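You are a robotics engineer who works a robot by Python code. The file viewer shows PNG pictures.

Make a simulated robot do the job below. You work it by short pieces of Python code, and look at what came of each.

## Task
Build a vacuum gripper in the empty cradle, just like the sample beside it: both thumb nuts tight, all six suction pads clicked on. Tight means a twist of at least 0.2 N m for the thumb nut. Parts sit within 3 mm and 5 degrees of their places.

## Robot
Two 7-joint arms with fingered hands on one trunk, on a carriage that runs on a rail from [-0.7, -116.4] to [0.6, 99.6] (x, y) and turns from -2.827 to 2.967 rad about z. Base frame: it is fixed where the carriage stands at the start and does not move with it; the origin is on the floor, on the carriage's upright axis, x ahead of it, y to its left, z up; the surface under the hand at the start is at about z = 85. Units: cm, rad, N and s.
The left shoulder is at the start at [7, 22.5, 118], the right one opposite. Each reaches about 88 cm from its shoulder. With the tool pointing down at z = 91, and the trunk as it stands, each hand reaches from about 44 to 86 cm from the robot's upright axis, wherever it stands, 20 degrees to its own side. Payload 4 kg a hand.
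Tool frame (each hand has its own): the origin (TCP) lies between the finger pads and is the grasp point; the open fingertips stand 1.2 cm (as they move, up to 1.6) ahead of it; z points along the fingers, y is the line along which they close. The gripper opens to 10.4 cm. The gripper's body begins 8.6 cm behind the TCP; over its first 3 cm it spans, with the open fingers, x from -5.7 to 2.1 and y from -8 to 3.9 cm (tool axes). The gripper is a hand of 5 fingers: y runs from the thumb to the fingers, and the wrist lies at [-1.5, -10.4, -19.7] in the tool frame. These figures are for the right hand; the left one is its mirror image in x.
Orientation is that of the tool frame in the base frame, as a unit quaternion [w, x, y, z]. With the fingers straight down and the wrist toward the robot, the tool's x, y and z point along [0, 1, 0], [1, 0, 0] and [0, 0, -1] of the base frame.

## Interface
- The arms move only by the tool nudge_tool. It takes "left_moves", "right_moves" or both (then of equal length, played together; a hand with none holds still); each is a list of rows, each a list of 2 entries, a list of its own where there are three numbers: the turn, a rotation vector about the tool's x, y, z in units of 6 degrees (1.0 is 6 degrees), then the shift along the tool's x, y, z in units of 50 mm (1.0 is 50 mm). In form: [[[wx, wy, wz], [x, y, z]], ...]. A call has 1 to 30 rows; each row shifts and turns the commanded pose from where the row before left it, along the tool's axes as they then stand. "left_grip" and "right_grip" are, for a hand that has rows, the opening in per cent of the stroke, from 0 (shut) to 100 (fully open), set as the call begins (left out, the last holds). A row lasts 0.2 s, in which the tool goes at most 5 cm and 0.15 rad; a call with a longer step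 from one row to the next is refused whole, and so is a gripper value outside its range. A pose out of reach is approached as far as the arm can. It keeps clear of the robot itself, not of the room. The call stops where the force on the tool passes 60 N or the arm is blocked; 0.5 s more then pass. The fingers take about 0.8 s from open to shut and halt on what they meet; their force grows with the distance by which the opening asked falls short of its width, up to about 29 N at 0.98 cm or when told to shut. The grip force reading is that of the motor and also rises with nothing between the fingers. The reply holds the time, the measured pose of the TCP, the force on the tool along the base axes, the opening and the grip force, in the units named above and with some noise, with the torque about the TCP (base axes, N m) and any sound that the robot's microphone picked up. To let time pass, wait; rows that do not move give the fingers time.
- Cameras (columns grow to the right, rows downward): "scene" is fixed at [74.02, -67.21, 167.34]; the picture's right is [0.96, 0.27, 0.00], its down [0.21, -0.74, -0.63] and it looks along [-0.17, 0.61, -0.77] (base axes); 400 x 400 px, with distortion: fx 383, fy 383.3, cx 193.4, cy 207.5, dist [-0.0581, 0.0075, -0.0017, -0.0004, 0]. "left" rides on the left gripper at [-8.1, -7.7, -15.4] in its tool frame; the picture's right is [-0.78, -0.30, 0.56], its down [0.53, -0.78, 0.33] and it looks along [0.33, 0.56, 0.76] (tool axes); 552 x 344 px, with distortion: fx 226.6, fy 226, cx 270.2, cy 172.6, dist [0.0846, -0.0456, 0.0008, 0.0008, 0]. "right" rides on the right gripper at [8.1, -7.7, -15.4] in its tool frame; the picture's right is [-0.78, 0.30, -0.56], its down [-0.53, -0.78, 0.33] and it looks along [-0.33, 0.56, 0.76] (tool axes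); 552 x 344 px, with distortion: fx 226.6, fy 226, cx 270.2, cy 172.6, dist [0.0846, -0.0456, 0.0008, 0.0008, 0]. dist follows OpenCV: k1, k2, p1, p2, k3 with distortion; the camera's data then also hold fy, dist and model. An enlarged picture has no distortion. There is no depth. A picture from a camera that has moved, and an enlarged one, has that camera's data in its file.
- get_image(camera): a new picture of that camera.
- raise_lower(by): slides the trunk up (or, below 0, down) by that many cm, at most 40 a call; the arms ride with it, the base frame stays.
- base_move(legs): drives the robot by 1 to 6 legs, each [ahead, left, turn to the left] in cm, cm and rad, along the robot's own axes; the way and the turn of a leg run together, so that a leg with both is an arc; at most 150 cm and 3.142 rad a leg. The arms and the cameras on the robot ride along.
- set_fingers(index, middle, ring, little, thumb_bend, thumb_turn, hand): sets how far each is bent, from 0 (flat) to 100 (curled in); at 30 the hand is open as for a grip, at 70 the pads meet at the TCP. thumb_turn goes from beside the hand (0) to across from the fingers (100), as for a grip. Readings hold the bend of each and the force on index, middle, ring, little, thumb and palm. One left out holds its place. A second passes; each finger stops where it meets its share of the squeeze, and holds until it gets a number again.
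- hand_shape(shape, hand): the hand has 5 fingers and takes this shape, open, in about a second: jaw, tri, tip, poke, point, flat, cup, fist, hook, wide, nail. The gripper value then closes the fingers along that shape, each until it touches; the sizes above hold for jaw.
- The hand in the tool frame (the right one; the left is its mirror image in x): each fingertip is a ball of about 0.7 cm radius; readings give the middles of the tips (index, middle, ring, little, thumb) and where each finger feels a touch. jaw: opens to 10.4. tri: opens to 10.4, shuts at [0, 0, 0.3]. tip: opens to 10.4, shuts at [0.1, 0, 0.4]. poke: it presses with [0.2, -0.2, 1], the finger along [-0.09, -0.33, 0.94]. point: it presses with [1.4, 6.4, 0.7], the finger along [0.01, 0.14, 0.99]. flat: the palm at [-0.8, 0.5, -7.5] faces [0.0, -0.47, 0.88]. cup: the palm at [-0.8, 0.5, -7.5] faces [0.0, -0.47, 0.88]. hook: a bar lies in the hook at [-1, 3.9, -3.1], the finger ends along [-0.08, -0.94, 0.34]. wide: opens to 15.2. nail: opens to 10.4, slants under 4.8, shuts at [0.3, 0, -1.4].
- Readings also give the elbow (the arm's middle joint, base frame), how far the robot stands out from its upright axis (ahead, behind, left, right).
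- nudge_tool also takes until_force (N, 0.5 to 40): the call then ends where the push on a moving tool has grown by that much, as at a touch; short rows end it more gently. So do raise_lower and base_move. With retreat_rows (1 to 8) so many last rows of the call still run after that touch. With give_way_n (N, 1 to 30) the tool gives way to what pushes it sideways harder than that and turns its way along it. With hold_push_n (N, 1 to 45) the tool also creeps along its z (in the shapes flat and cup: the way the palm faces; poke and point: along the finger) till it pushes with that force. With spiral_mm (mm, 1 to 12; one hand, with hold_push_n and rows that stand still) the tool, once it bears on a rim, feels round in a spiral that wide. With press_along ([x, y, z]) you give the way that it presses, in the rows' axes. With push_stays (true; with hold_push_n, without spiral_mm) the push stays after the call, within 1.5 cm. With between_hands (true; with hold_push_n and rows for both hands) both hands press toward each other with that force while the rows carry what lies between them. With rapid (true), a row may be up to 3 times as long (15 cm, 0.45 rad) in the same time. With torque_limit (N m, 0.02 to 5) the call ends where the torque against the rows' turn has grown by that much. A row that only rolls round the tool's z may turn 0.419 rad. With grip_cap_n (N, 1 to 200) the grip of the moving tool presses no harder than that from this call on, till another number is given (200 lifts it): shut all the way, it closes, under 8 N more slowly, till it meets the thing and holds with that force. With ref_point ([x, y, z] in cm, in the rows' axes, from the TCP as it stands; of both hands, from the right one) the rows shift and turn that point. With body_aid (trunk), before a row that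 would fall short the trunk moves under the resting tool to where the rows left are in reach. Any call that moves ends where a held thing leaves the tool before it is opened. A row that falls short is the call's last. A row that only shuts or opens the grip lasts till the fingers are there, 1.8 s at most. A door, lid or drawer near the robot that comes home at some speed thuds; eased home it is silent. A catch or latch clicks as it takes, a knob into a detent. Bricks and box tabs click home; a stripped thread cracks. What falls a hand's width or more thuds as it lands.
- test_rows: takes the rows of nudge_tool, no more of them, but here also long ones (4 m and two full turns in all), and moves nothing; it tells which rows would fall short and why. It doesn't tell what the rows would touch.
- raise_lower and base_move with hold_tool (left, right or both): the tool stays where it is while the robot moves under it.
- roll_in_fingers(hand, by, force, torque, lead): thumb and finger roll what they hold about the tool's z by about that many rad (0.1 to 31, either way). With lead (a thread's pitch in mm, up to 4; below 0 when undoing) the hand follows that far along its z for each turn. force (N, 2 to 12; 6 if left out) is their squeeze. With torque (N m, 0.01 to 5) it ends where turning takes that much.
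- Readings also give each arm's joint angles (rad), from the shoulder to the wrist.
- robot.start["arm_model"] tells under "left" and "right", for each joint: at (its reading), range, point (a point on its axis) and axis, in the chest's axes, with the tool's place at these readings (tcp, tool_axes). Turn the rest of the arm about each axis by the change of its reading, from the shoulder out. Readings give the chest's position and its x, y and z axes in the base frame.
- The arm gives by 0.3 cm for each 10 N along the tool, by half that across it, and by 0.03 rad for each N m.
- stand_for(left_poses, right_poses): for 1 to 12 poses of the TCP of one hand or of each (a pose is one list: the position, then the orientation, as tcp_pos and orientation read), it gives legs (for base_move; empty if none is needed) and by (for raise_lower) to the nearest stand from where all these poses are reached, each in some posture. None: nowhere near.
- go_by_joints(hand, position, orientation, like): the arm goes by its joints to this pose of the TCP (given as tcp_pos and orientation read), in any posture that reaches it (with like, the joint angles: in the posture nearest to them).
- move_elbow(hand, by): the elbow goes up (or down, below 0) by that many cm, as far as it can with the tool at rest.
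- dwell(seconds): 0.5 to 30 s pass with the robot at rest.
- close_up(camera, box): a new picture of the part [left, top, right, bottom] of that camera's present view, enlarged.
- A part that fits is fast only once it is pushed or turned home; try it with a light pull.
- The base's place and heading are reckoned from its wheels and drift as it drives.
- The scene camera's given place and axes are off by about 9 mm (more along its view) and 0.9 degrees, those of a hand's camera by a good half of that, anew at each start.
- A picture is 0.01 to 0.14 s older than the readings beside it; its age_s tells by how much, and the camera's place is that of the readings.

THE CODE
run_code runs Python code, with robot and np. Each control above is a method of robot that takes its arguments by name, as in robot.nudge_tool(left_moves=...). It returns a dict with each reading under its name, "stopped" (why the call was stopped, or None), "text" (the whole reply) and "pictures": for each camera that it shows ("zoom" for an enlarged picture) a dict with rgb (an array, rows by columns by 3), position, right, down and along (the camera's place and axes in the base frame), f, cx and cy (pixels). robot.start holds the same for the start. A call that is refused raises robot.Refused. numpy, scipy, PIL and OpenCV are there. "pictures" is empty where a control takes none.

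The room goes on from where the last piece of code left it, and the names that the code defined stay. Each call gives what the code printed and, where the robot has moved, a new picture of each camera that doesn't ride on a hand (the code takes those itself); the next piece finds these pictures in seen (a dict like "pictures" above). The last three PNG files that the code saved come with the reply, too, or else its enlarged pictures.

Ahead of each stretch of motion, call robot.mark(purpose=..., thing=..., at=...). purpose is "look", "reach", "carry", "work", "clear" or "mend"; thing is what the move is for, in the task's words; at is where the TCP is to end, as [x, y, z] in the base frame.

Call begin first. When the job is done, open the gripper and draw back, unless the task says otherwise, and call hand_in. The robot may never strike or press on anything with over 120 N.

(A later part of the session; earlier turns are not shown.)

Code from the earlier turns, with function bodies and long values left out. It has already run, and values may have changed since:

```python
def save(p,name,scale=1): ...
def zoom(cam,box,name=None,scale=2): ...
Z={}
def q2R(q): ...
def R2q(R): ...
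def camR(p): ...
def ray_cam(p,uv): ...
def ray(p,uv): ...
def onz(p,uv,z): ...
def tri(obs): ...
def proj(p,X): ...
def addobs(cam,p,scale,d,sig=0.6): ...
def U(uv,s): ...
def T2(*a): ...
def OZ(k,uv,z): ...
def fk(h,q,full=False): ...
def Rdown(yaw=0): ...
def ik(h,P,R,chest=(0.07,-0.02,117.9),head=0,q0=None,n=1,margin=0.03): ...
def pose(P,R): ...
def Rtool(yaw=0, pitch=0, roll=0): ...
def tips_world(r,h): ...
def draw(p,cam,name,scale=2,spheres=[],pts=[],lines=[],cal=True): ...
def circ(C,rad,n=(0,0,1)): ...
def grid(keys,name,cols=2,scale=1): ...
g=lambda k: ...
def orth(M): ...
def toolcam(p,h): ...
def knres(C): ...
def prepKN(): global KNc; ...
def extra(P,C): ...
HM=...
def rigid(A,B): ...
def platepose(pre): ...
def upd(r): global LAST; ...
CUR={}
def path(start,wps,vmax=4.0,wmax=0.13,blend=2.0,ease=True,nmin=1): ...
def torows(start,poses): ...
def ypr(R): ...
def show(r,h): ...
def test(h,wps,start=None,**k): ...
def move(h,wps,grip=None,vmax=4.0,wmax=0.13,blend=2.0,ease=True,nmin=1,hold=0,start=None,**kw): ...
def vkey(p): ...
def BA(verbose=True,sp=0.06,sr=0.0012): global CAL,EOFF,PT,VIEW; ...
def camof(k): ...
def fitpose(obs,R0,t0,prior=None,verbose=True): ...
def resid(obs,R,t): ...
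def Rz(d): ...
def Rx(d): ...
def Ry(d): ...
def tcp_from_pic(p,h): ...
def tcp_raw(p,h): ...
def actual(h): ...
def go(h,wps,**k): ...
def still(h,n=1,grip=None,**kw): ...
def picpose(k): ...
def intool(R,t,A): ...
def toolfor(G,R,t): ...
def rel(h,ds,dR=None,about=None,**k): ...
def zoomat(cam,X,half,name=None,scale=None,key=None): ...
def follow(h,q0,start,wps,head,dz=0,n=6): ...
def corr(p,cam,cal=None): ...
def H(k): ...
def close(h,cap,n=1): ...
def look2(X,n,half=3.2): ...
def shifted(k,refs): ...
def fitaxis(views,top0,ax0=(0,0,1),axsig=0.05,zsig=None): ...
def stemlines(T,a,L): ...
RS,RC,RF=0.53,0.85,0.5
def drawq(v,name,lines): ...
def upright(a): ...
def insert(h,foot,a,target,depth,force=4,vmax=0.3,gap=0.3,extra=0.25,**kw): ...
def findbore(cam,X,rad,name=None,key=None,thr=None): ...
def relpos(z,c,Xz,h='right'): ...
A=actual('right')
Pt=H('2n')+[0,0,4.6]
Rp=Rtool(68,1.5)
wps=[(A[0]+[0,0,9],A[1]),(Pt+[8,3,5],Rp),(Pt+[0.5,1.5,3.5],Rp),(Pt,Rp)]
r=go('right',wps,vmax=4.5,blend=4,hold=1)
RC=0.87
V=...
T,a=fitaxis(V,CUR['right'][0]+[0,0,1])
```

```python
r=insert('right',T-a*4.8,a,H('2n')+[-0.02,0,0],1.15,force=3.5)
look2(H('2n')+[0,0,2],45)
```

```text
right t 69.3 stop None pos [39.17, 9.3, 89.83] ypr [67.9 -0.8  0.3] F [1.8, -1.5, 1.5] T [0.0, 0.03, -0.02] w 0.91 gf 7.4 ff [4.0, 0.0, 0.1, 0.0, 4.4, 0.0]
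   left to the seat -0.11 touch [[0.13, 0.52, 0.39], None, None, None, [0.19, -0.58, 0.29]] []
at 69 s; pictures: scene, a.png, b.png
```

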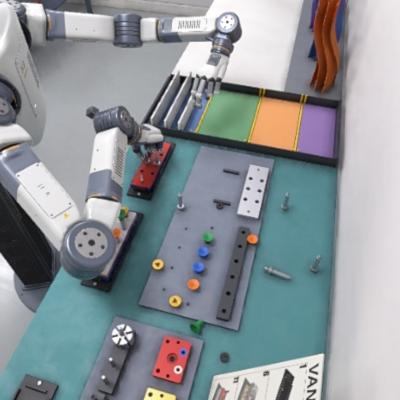

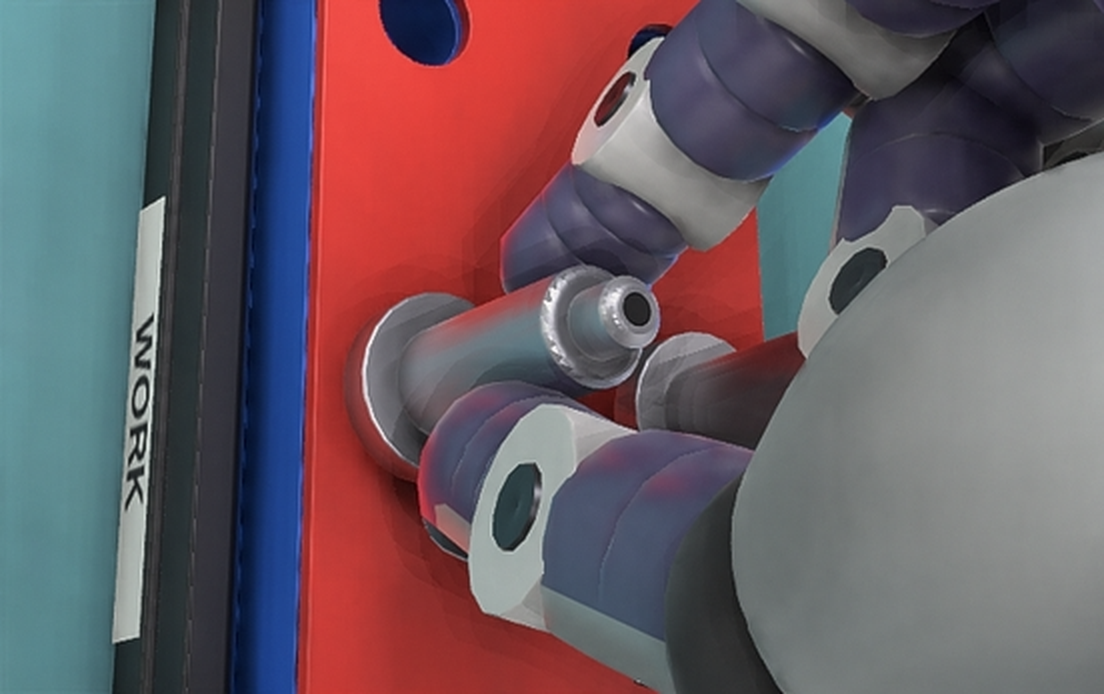

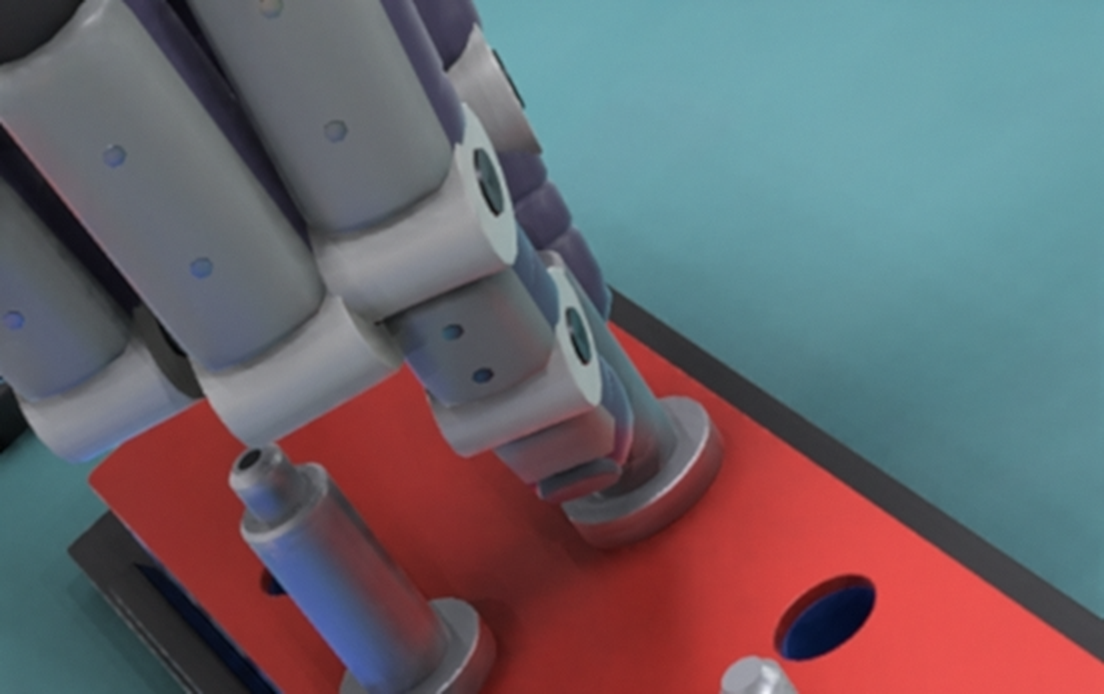

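```python
L0p=PT['L0']; A=actual('right'); Pt=H('3n')+[0,0,6.6]
for y1,y2 in [(55,90),(50,80),(20,-30),(20,0)]:
    Rg=Rtool(y1); Rp=Rtool(y2,1.5)
    w1=[(A[0]+[0,0,3.5],A[1]),(L0p+[-3,3,4],Rg),(L0p+[0,0,2.0],Rg)]
    wps=w1+[(L0p+[0,0,-1.1],Rg),(L0p+[0,0,3],Rg),(Pt+[6,-1,3],Rp),(Pt+[0,0,3],Rp),(Pt,Rp),(Pt-[0,0,2],Rp)]
    print(y1,y2,test('right',wps).split('\n')[0])
```

```text
55 90 right hand would fall short: row 13, 14 (row 13: joint 3, 7 at its end (1 is at the shoulder); short by 1.0 cm and 0.07 rad; another posture of the arm reaches the last pose; with body_aid the robot looks for a place from which the rows are in reach)
50 80 every row is in reach
20 -30 every row is in reach
20 0 every row is in reach
at 69 s; pictures: scene
```

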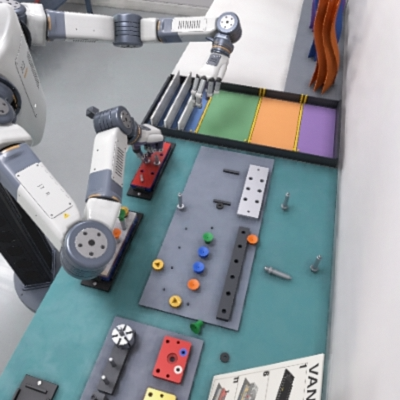

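```python
Rg=Rtool(45,0,15); Rp=Rtool(72,1.5,15)
w1=[(A[0]+[0,0,3.5],A[1]),(L0p+[-3,3,4],Rg),(L0p+[0,0,2.0],Rg)]
wps=w1+[(L0p+[0,0,-1.1],Rg),(L0p+[0,0,3],Rg),(Pt+[6,-1,3],Rtool(55,1,15)),(Pt+[0,0,3],Rp),(Pt,Rp),(Pt-[0,0,2],Rp)]
t=test('right',wps); print(t)
e,q=ik('right',Pt,Rp,chest=(0.1,0,118),head=0.464,q0=LAST['right_joint angles']); print(e,q,(np.array(fk('right',q,True)[2])@Rz(26.6).T+[0,0,118])[3])
if t.startswith('every'):
    robot.mark(purpose="clear",thing="second short stem",at=[39.1,9.3,93.4])
    r=still('right',1,grip=21)
    robot.mark(purpose="reach",thing="long stem at the mat's near edge",at=[float(v) for v in L0p+[0,0,-1.1]])
    r=go('right',w1,vmax=3.5,blend=2.5); print(r['right_elbow'],r['right_joint angles'])
    top,z,c=findbore('right',L0p,0.15,'a.png','r46'); print(picpose('r46')[0],relpos(z,c,L0p[2]))
    zoomat('left',H('2n')+[1.6,0,2],6,'b.png',key='l46')
```

```text
every row is in reach
right fingertips at the last pose, as now bent (base frame): [[39.1, 6.2, 91.7], [41.1, 4.1, 97.1], [42.7, 3.3, 97.3], [43.9, 2.8, 97.6], [38.6, 4.2, 91.7]]
8.499759882560058e-05 [ 0.811  1.152 -0.946  2.397 -1.844  1.004 -2.715] [ 40.586 -38.843 108.313]
right t 70.6 stop None pos [39.19, 9.28, 89.82] ypr [67.8 -0.7  0.4] F [0.3, 0.2, 0.3] T [-0.02, -0.03, -0.01] w 2.47 gf 0.0 ff [0.0, 0.0, 0.0, 0.0, 0.0, 0.0]
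   tips [[-0.03, 1.76, 0.39], [-0.79, -0.4, -4.73], [-2.47, -0.49, -5.67], [-3.53, -0.84, -6.22], [-0.03, -1.92, 0.28]] touch None mean [0.28, -0.23, 0.7]
right t 73.0 stop None pos [53.48, -3.91, 94.58] ypr [45.3  0.1 15.1] F [-0.6, 0.6, 0.4] T [0.02, -0.04, 0.01] w 2.47 gf 0.0 ff [0.1, 0.0, 0.0, 0.0, 0.1, 0.0]
   rows 9 err [0.21 0.08 0.11] [-0.01  0.16  0.32]
[36.25, -44.61, 114.48] [0.777, 1.429, -0.878, 2.157, -1.737, 0.859, -2.674]
bore right [53.204 -3.947 92.471] moved [-0.07  0.04  0.  ] area ratio 0.94
[53.308 -4.02  94.482] [53.277 -3.906 92.451]
at 73 s; pictures: scene, a.png, b.png
```

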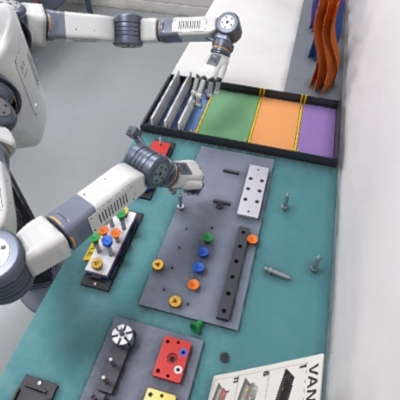

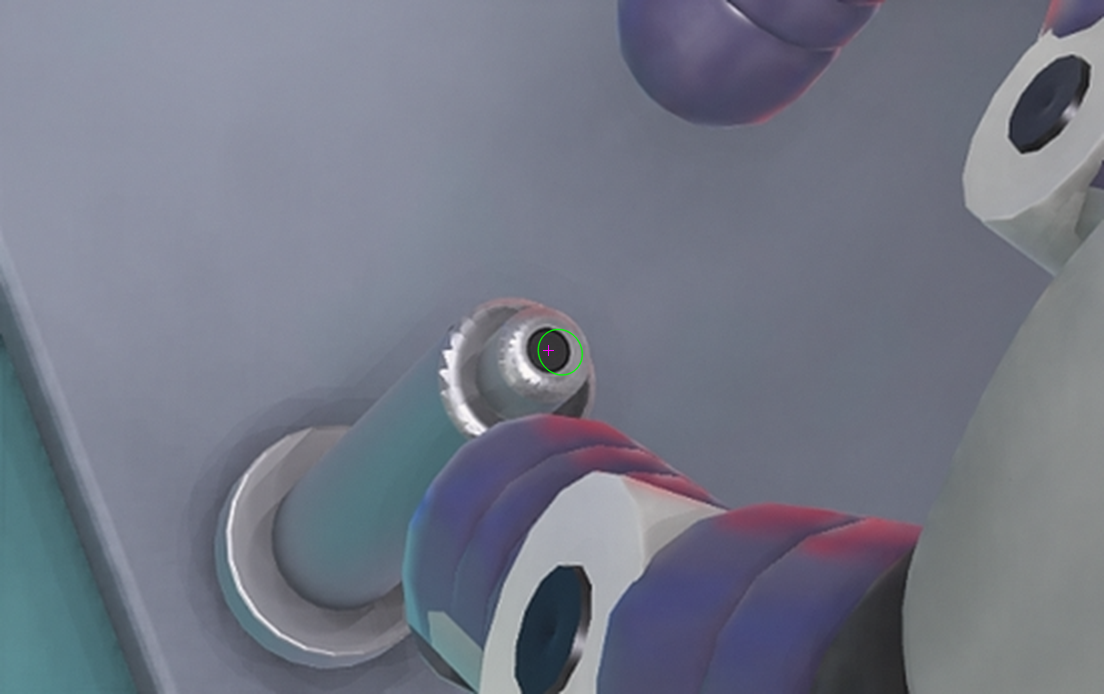

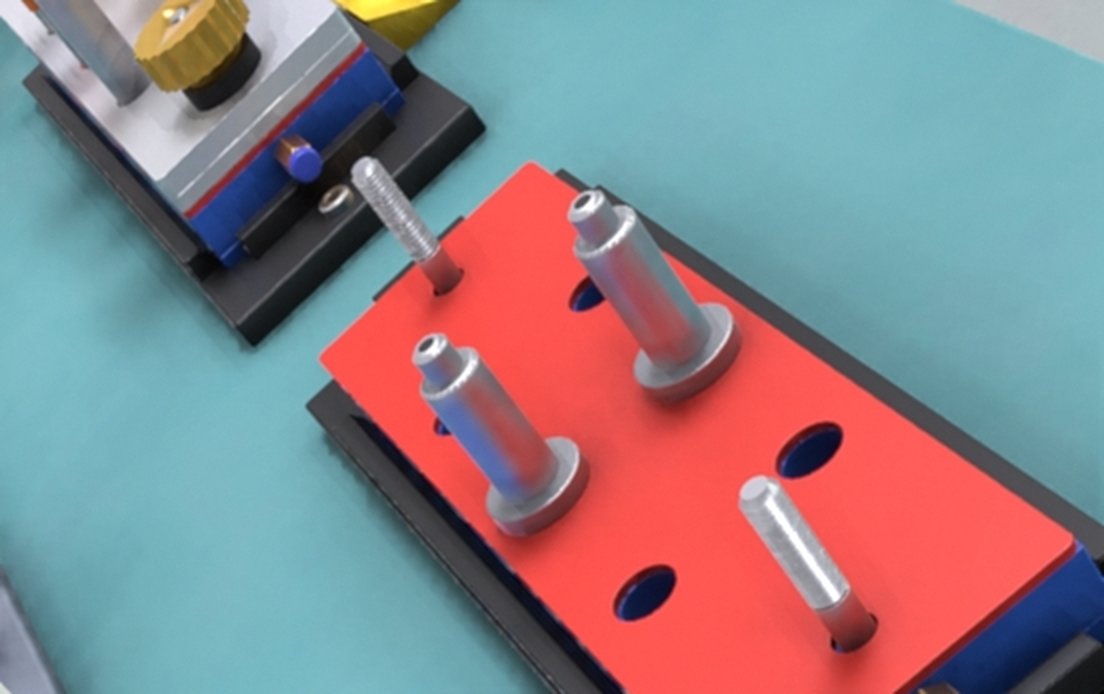

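```python
PIN=np.array([0.02,-0.05,0.35])
def tcpfor(X,R): return np.array(X)-R@PIN
def pickstem(z,c,X,Rg,cap=8):
    top=relpos(z,c,X[2]); print('top',top)
    r=go('right',[(tcpfor(top-[0,0,1.45],Rg),Rg)],vmax=1.2)
    r=close('right',cap)
    return 0.6<r['right_width']<1.1
if pickstem(z,c,L0p,Rg):
    robot.mark(purpose="carry",thing="long stem into the -y row, near hole",at=[float(v) for v in H('3n')+[0,0,4.5]])
    A=actual('right'); Pt=tcpfor(H('3n')+[0,0,6.15],Rp)
    wps=[(A[0]+[0,0,5],A[1]),(Pt+[6,-1,2.8],Rtool(55,1,15)),(Pt+[0,0,2.5],Rp),(Pt,Rp)]
    r=go('right',wps,vmax=3.5,blend=2.5,hold=1); print(r['right_elbow'],r['right_joint angles'],r.get('right_touch'))
    look2(H('3n')+[0,0,3.5],47,3.8)
```

```text
top [53.277 -3.906 92.451]
right t 74.2 stop None pos [53.48, -3.82, 91.26] ypr [45.3  0.1 15.1] F [0.5, -0.4, 0.5] T [-0.02, -0.04, 0.02] w 2.47 gf 0.0 ff [0.0, 0.0, 0.1, 0.0, 0.1, 0.0]
   rows 4 err [ 0.09  0.13 -0.07] [-0.01  0.16  0.32]
right t 75.7 stop None pos [53.48, -3.82, 91.24] ypr [45.3  0.1 15.1] F [-0.9, -0.1, -0.7] T [0.0, 0.01, -0.02] w 0.91 gf 8.2 ff [6.2, 0.0, 0.0, 0.1, 6.3, 0.0]
   tips [[0.11, 0.93, 0.48], [-0.78, -0.29, -5.21], [-2.54, -0.72, -6.05], [-3.58, -0.7, -6.6], [0.02, -1.28, 0.2]] touch [[0.1, 0.55, 0.42], None, None, None, [0.08, -0.61, 0.34]] mean [-0.1, 0.05, 0.06]
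right t 78.2 stop None pos [39.19, 5.47, 94.04] ypr [71.9 -2.  15. ] F [0.1, 0.4, -0.2] T [-0.02, -0.01, -0.02] w 0.95 gf 7.8 ff [7.0, 0.0, 0.0, 0.1, 7.0, 0.0]
   rows 11 err [0.1  0.14 0.03] [ 0.51 -0.17 -0.15]
[40.67, -39.03, 108.01] [0.792, 1.148, -0.925, 2.389, -1.847, 1.002, -2.724] [[0.12, 0.4, 0.27], None, None, None, [0.12, -0.65, 0.36]]
at 78 s; pictures: scene, a.png, b.png
```

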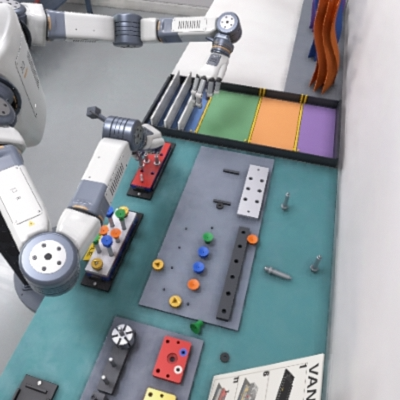

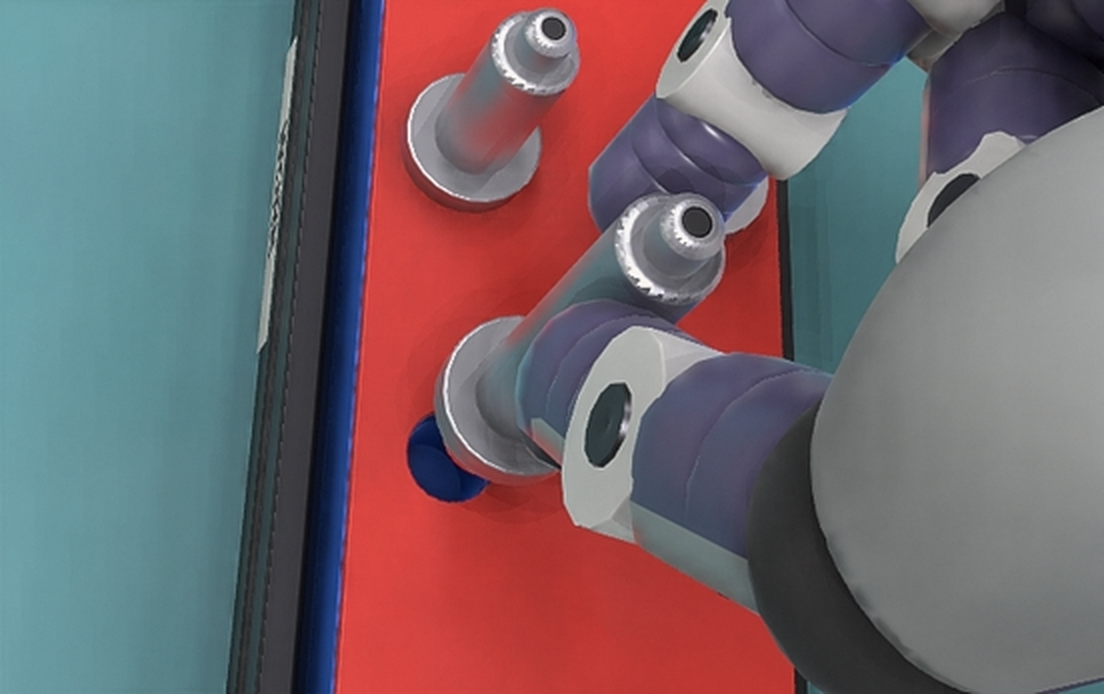

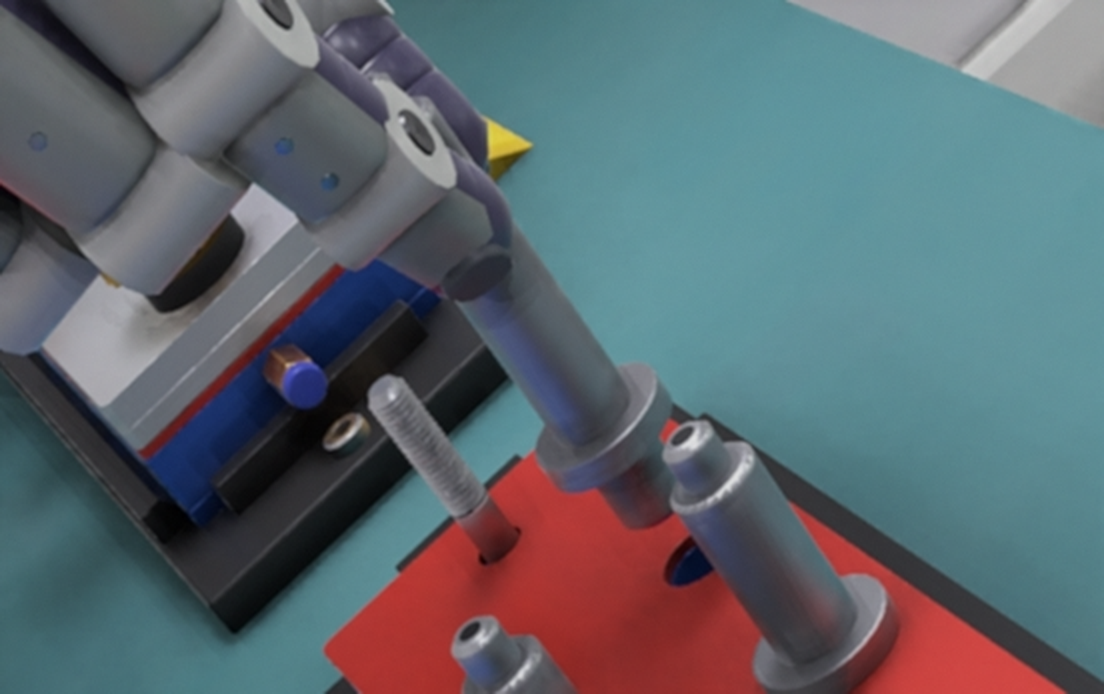

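```python
LL=6.8
V=[('l47',[(PT['aBt'],(386,389))],None,[((539,457),RC),((652,370),RC),((510,375),RS),((560,287),RS),((612,508),RF)],[((596,413),LL-1.55)]),
   ('r47',[(H('3n'),(451,454))],(697,220),[((462,339),RC),((570,276),RS)])]
T,a=fitaxis(V,CUR['right'][0]+[0,0,1])
print('foot',T-a*LL,'hole',H('3n'))
drawq(V[0],'a.png',stemlines(T,a,LL)+[circ(H(k),0.55) for k in HM if len(k)==2])
drawq(V[1],'b.png',stemlines(T,a,LL)+[circ(H(k),0.55) for k in HM if len(k)==2])
```

```text
l47 shift [ 0.031 -0.028  0.055]
   r47 shift [0.122 0.09  0.059]
top [39.03   5.342 95.369] axis [-0.009 -0.001  1.   ] tilt 0.5 res [-0.4 -0.4  1.2 -0.5 -0.1 -0.1  0.3 -0.6  0.2  0.6  0.3  0.8 -1.1]
foot [39.093  5.35  88.57 ] hole [38.974  5.323 87.525]
   l47 shift [ 0.031 -0.028  0.055]
   r47 shift [0.122 0.09  0.059]
at 78 s; pictures: a.png, b.png
```

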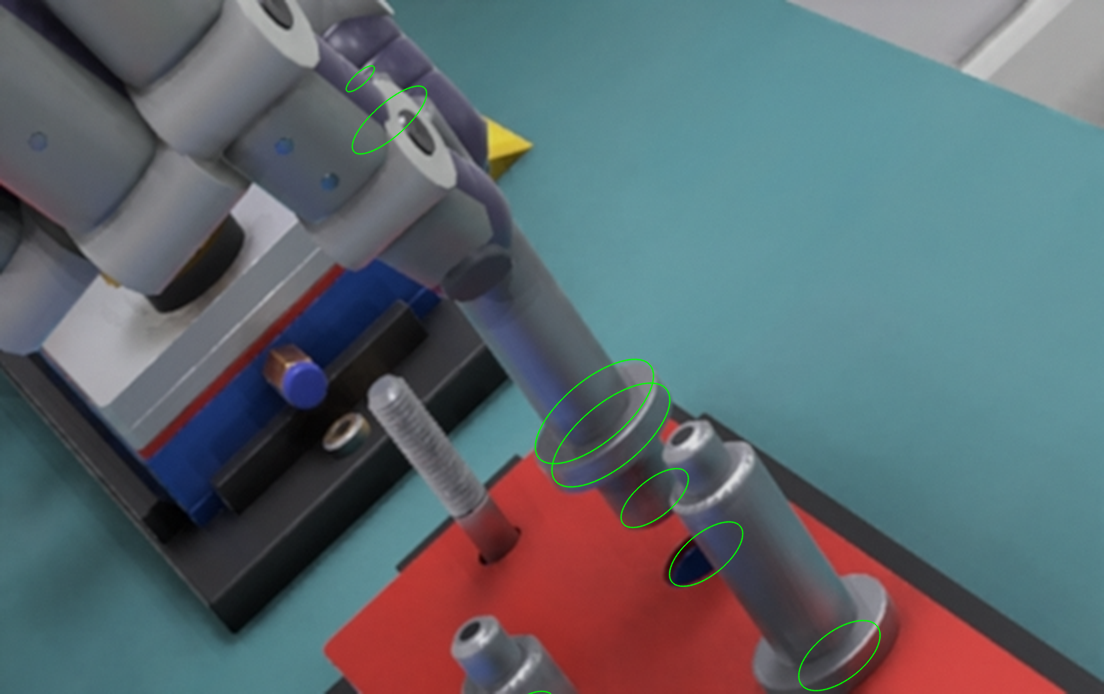

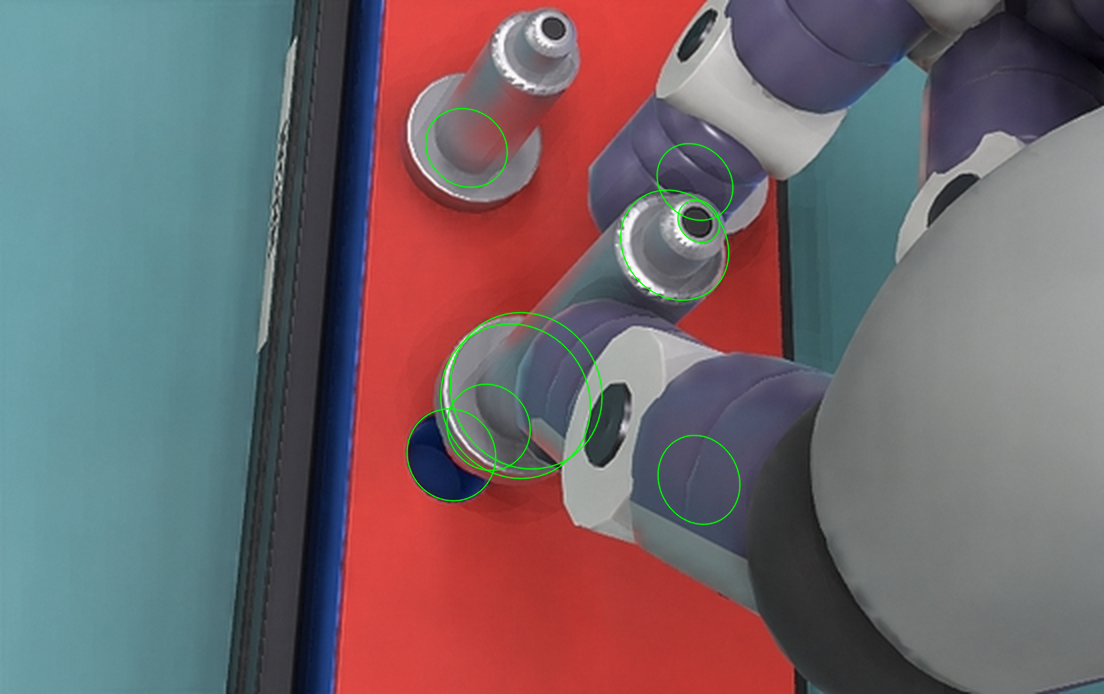

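```python
r=insert('right',T-a*LL+[0,-0.03,0],a,H('3n')+[-0.02,0,0],1.15,force=3.5)
look2(H('3n')+[0,0,2.5],48,3.8)
```

```text
right t 80.7 stop stopped in row 9 (right hand): the force on the tool changed by as much as was asked; the commanded pose now lies on the row's line, as far along as the tool got pos [39.0, 5.38, 91.86] ypr [71.8 -1.7 15.3] F [0.2, -0.6, 0.2] T [0.0, -0.03, 0.03] w 1.0 gf 8.5 ff [7.1, 0.0, 0.1, 0.0, 7.4, 0.1]
   left to the seat 0.07 touch [[0.14, 0.35, 0.4], None, None, None, [0.13, -0.59, 0.24]] []
at 81 s; pictures: scene, a.png, b.png
```

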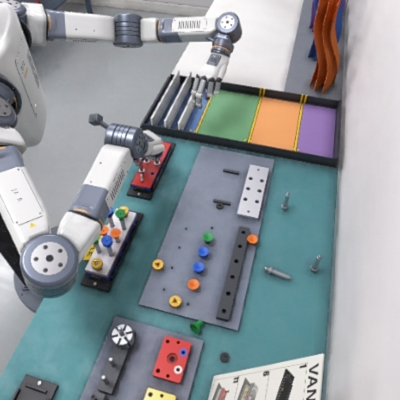

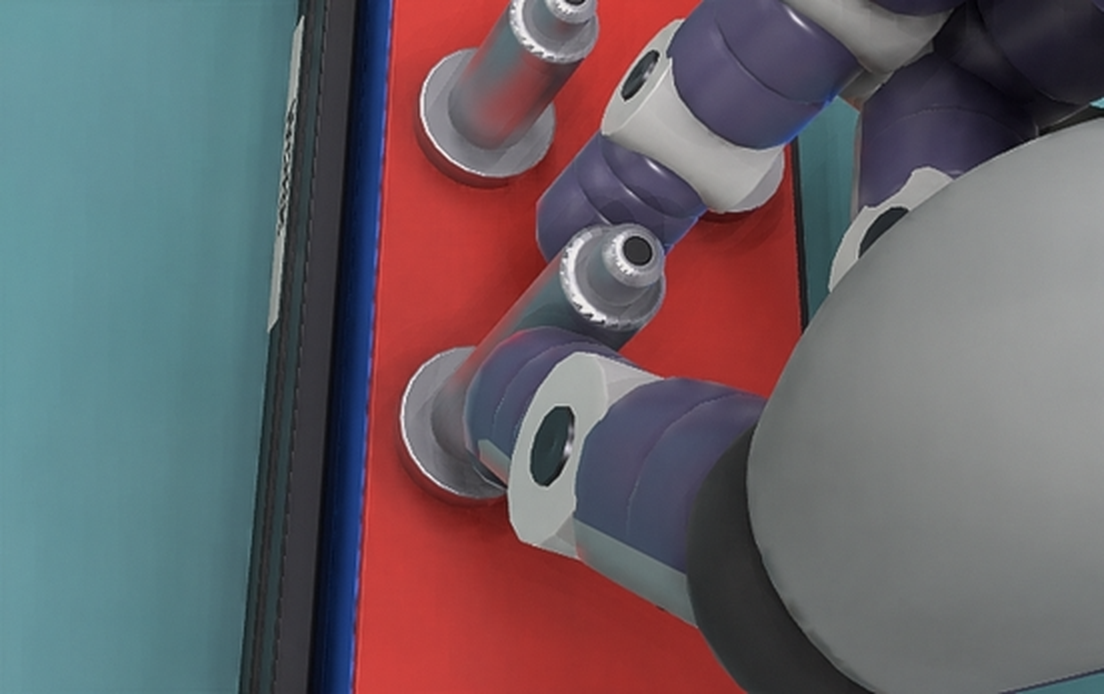

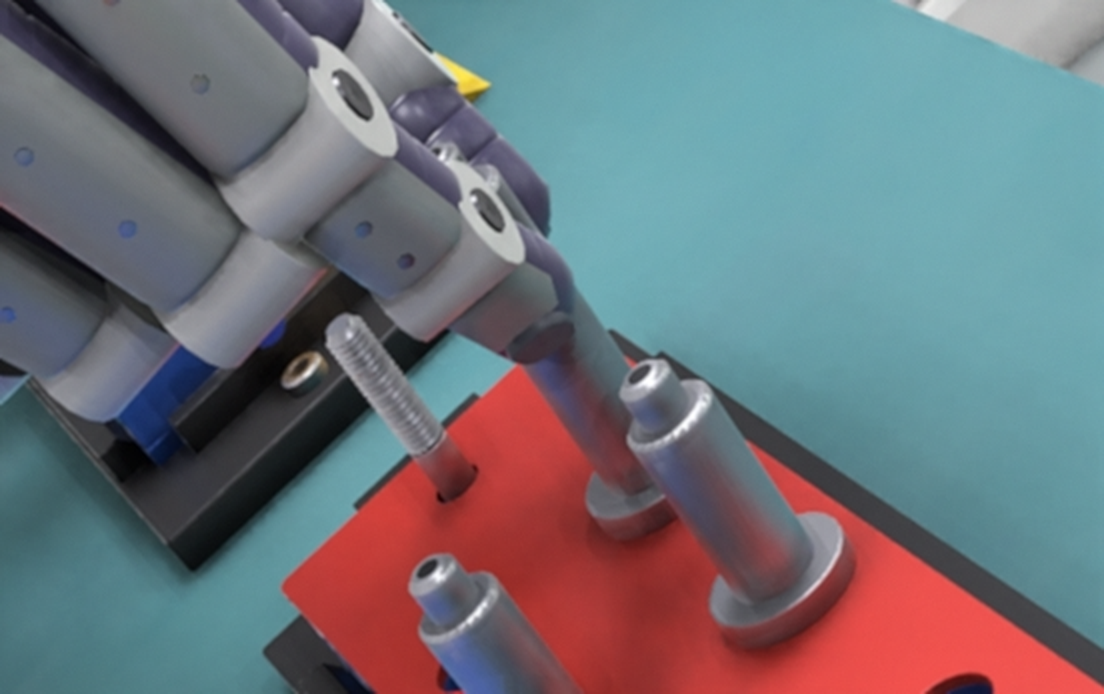

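```python
def release_and_reach(what,nxt,X,Rg,up=4.0,via=4.5,hover=2.0,grip=21,mid=None,vmax=4.5):
    A=actual('right')
    w=[(A[0]+[0,0,up],A[1])]+(mid or [])+[(tcpfor(X+[0,0,via],Rg),Rg),(tcpfor(X+[0,0,hover-0.35],Rg),Rg)]
    t=test('right',w+[(tcpfor(X-[0,0,1.5],Rg),Rg)]); 
    if not t.startswith('every'): print(t); return None
    robot.mark(purpose="clear",thing=what,at=[float(v) for v in w[0][0]])
    r=still('right',1,grip=grip)
    robot.mark(purpose="reach",thing=nxt,at=[float(v) for v in X-[0,0,1.1]])
    r=go('right',w,vmax=vmax,blend=3); print(r['right_elbow'],r['right_joint angles'])
    return r
L1p=PT['L1']; Rg=Rtool(20)
if release_and_reach("long stem","long stem beside the mat",L1p,Rg):
    top,z,c=findbore('right',L1p,0.15,'a.png','r49'); print(picpose('r49')[0],relpos(z,c,L1p[2]))
```

```text
right t 82.0 stop None pos [39.02, 5.4, 91.83] ypr [71.8 -1.7 15.3] F [-0.1, 0.3, 0.4] T [-0.01, -0.05, 0.03] w 2.42 gf 0.0 ff [0.0, 0.0, 0.0, 0.0, 0.1, 0.0]
   tips [[0.04, 1.77, 0.34], [-0.92, -0.42, -4.84], [-2.49, -0.63, -5.75], [-3.65, -0.87, -6.32], [0.01, -1.93, 0.18]] touch None mean [0.24, -0.16, 0.74]
right t 85.1 stop None pos [80.41, 3.92, 93.65] ypr [19.8  0.2 -0.3] F [-0.1, -0.5, 0.7] T [0.02, 0.0, 0.0] w 2.42 gf 0.0 ff [0.0, 0.0, 0.0, 0.0, 0.0, 0.1]
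   rows 13 err [ 0.15 -0.1  -0.01] [-0.35  0.1  -0.21]
[48.67, -23.15, 108.69] [1.199, 0.672, -1.005, 1.162, -2.285, 1.178, -2.62]
bore right [80.217  4.064 91.662] moved [0.01 0.04 0.  ] area ratio 0.88
[80.394  4.    93.709] [80.205  4.049 91.674]
at 85 s; pictures: scene, a.png
```

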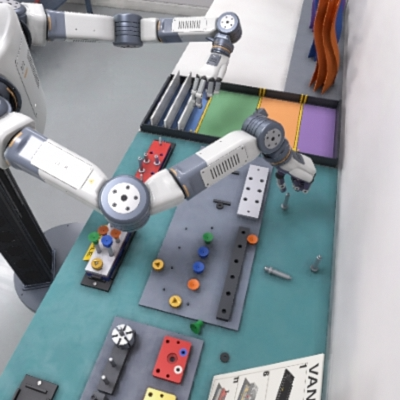

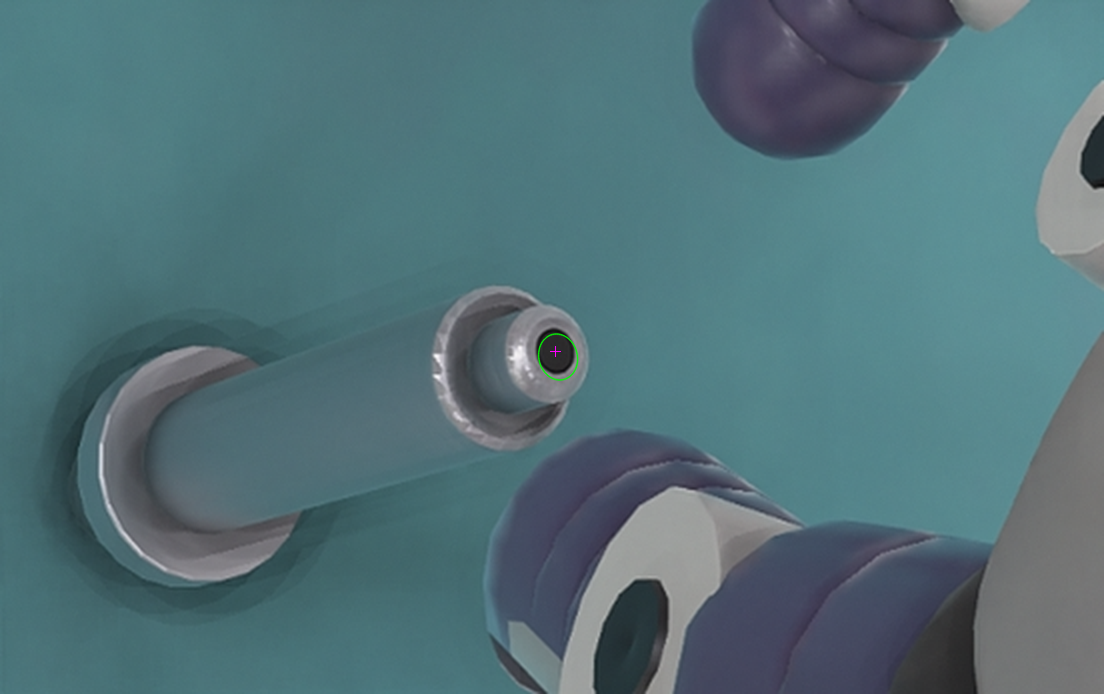

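```python
Rp=Rtool(35,1.0)
if pickstem(z,c,L1p,Rg):
    robot.mark(purpose="carry",thing="long stem into the +y row, far hole",at=[float(v) for v in H('1f')+[0,0,4.5]])
    A=actual('right'); Pt=tcpfor(H('1f')+[0,0,6.05],Rp)
    wps=[(A[0]+[0,0,6],A[1]),(Pt+[6,0,2.5],Rp),(Pt+[0,0,2.2],Rp),(Pt,Rp)]
    t=test('right',wps+[(Pt-[0,0,2],Rp)]); print(t.split('\n')[0])
    if t.startswith('every'):
        r=go('right',wps,vmax=4.2,blend=3,hold=1); print(r['right_elbow'],r['right_joint angles'],r.get('right_touch'))
        look2(H('1f')+[0,0,3.5],50,3.8)
```

```text
top [80.205  4.049 91.674]
right t 86.2 stop None pos [80.28, 4.1, 90.49] ypr [20.   0.3 -0. ] F [0.2, -0.1, 0.3] T [0.01, -0.01, 0.02] w 2.42 gf 0.0 ff [0.0, 0.0, 0.0, 0.0, 0.0, 0.0]
   rows 4 err [ 0.02  0.05 -0.08] [-0.12  0.23 -0.05]
right t 87.7 stop None pos [80.29, 4.09, 90.54] ypr [20.   0.2  0. ] F [-0.6, 0.9, -0.2] T [-0.01, 0.0, -0.02] w 0.73 gf 8.0 ff [6.7, 0.0, 0.1, 0.0, 6.7, 0.1]
   tips [[0.24, 0.73, 0.45], [-0.92, -0.39, -5.14], [-2.56, -0.65, -6.04], [-3.56, -0.78, -6.65], [0.03, -1.26, 0.28]] touch [[0.14, 0.43, 0.41], None, None, None, [0.04, -0.75, 0.27]] mean [-0.09, 0.05, 0.0]
every row is in reach
right t 91.0 stop None pos [42.07, 13.4, 93.83] ypr [35.  -1.   0.1] F [-0.6, 1.1, -0.5] T [-0.01, 0.04, -0.01] w 0.81 gf 8.1 ff [7.4, 0.1, 0.0, 0.0, 7.4, 0.1]
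   rows 15 err [-0.21  0.09 -0.09] [ 0.08  0.09 -0.03]
[47.21, -21.65, 104.54] [1.07, 0.62, -1.239, 2.342, -2.52, 1.737, -1.831] [[0.08, 0.36, 0.43], None, None, None, [-0.02, -0.74, 0.33]]
at 91 s; pictures: scene, a.png, b.png
```

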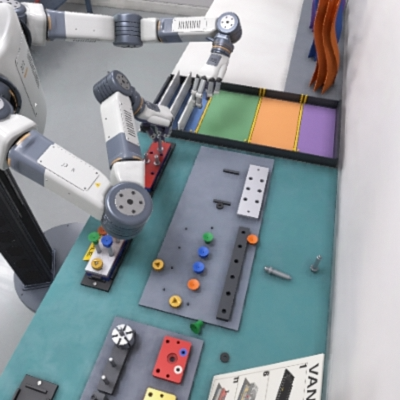

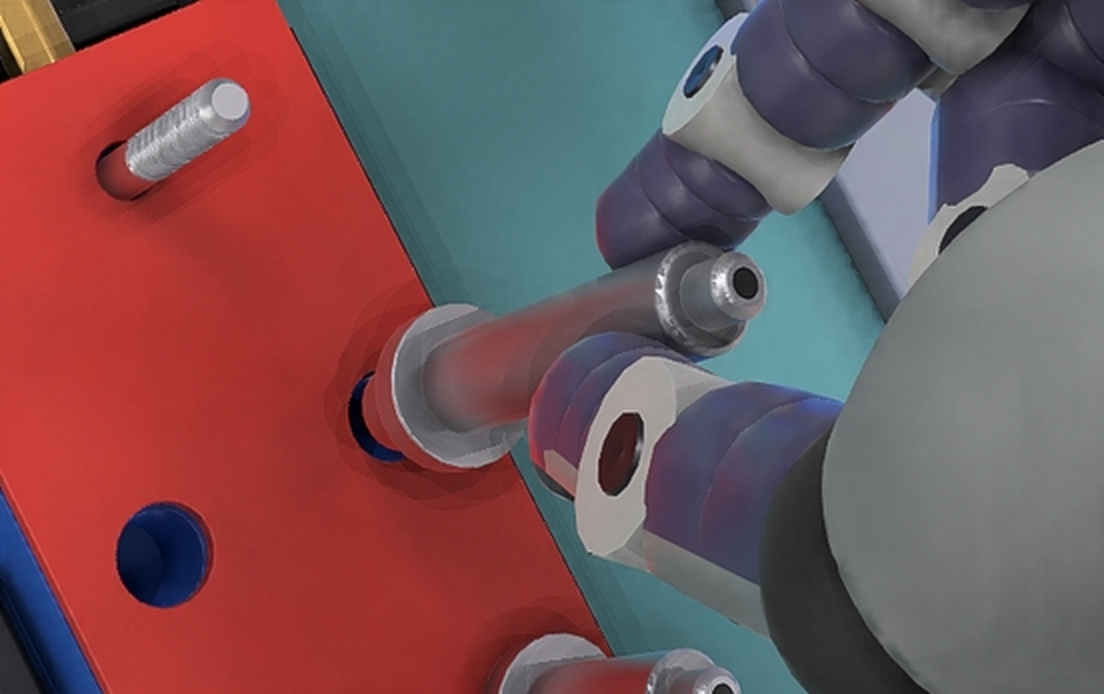

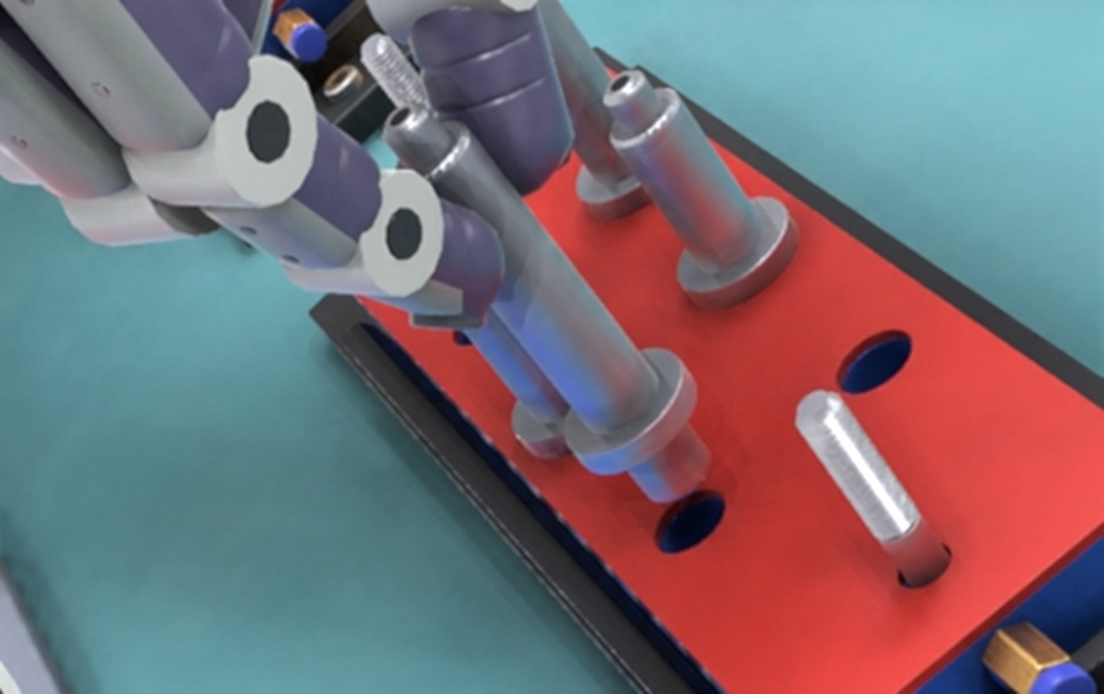

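```python
V=[('l50',[(H('1f'),(690,521)),(H('1n'),(874,361))],(400,117),[((567,441),RC),((677,354),RC),((640,487),RF),((703,446),RF)],[((622,397),LL-1.55)]),
   ('r50',[(H('1n'),(165,554)),(PT['aAt'],(230,101))],(744,282),[((437,306),RC),((487,464),RC),((560,290),RS)],[((461,385),LL-1.55)])]
T,a=fitaxis(V,CUR['right'][0]+[0,0,1])
foot=T-a*LL; print('foot',foot,'hole',H('1f'))
if np.linalg.norm((foot-H('1f'))[:2])<0.6:
    r=insert('right',foot,a,H('1f')+[-0.02,0,0],1.15,force=3.5)
    look2(H('1f')+[0,0,2.5],51,3.8)
```

```text
l50 shift [ 0.005  0.031 -0.033]
   r50 shift [0.145 0.001 0.011]
top [41.967 13.431 95.026] axis [0.003 0.007 1.   ] tilt 0.5 res [ 0.9 -0.7  1.3  0.8  0.8  0.9 -1.6 -3.1  0.6 -0.4 -0.4  1.4 -0.5  1.4  0.5  0.9  0.9  1.7  0.3]
foot [41.949 13.38  88.226] hole [42.231 13.3   87.518]
right t 93.5 stop stopped in row 9 (right hand): the force on the tool changed by as much as was asked; the commanded pose now lies on the row's line, as far along as the tool got pos [42.39, 13.45, 92.14] ypr [35.  -1.6  0.3] F [0.0, 0.0, 0.8] T [0.02, -0.01, 0.0] w 0.61 gf 8.1 ff [7.3, 0.0, 0.1, 0.0, 7.4, 0.1]
   left to the seat 0.03 touch [[0.02, 0.38, 0.4], None, None, None, [0.2, -0.59, 0.31]] []
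at 94 s; pictures: scene, a.png, b.png
```

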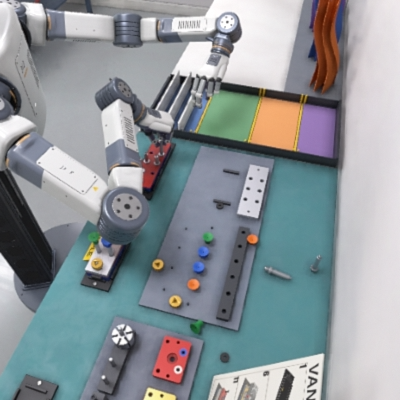

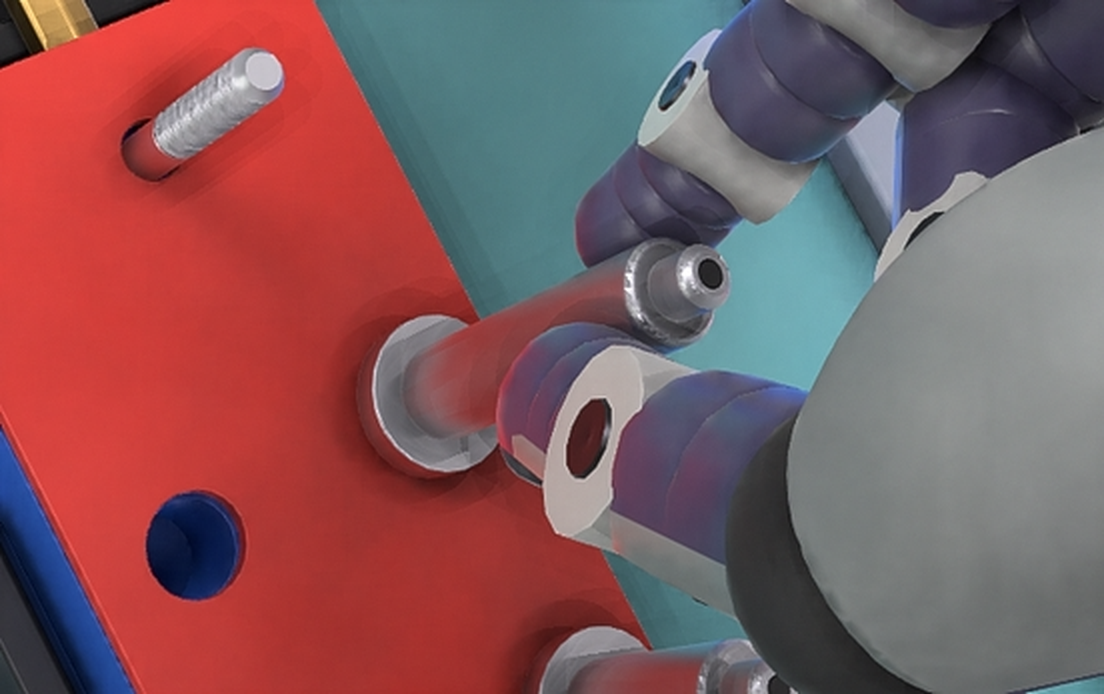

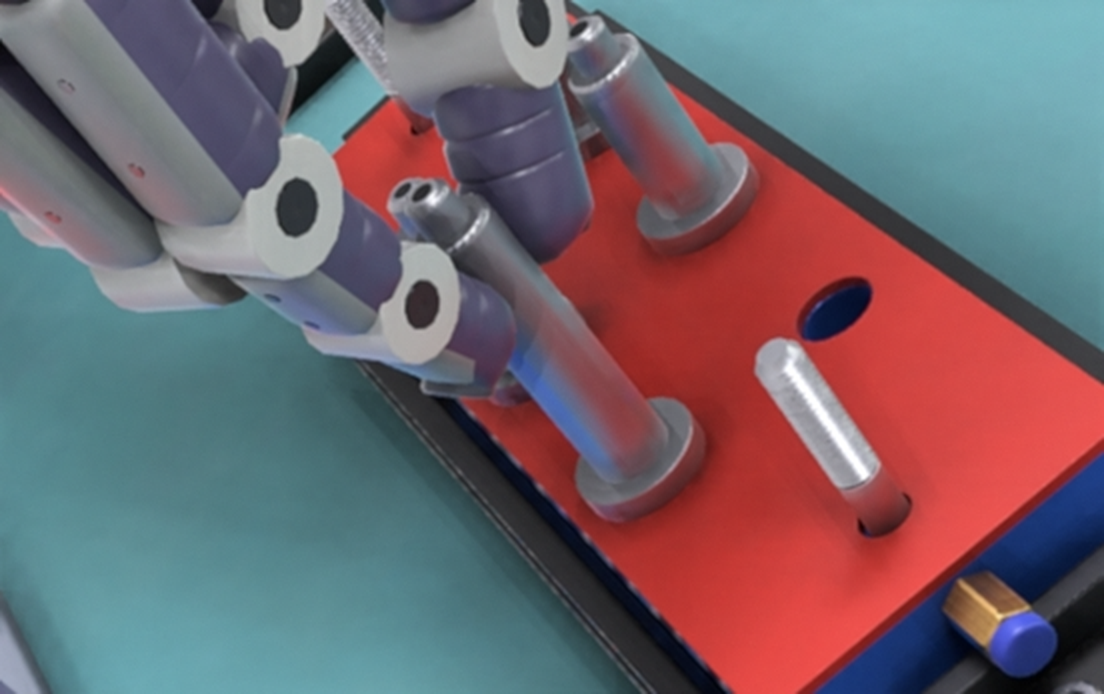

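```python
A=actual('right')
def onplane(k,uv,P0,n):
    o,d=ray(corr(Z[k],camof(k)),U(uv,2.5 if k[0]=='s' else 2)); return o+d*((P0-o)@n)/(d@n)
for nm,uv in [('PIP',(296,206)),('DIP',(422,304)),('thumbIP',(535,15)),('mid DIP',(283,8))]:
    xs=0.9 if nm!='mid DIP' else -0.1
    print(nm,A[1].T@(onplane('l51',uv,A[0]+A[1]@[xs,0,0],A[1][:,0])-A[0]))
print('mat edge',OZ('r9',(812,0),84.9),OZ('r9',(1104,440),84.9),'strip',OZ('r9',(843,0),84.9),OZ('r9',(1104,385),84.9))
Z['s24']=zoom('scene',[295,235,365,305],'a.png',2.5)
Z['r52']=zoom('right',[150,0,400,170],'b.png',2)
```

```text
PIP [ 0.9    2.421 -3.223]
DIP [ 0.9    1.872 -1.008]
thumbIP [ 0.9   -2.206 -1.697]
mid DIP [-0.1    0.01  -4.176]
mat edge [94.064 12.841 84.9  ] [ 93.77  -11.157  84.9  ] strip [95.622 12.224 84.9  ] [95.669 -9.26  84.9  ]
at 94 s; pictures: a.png, b.png
```

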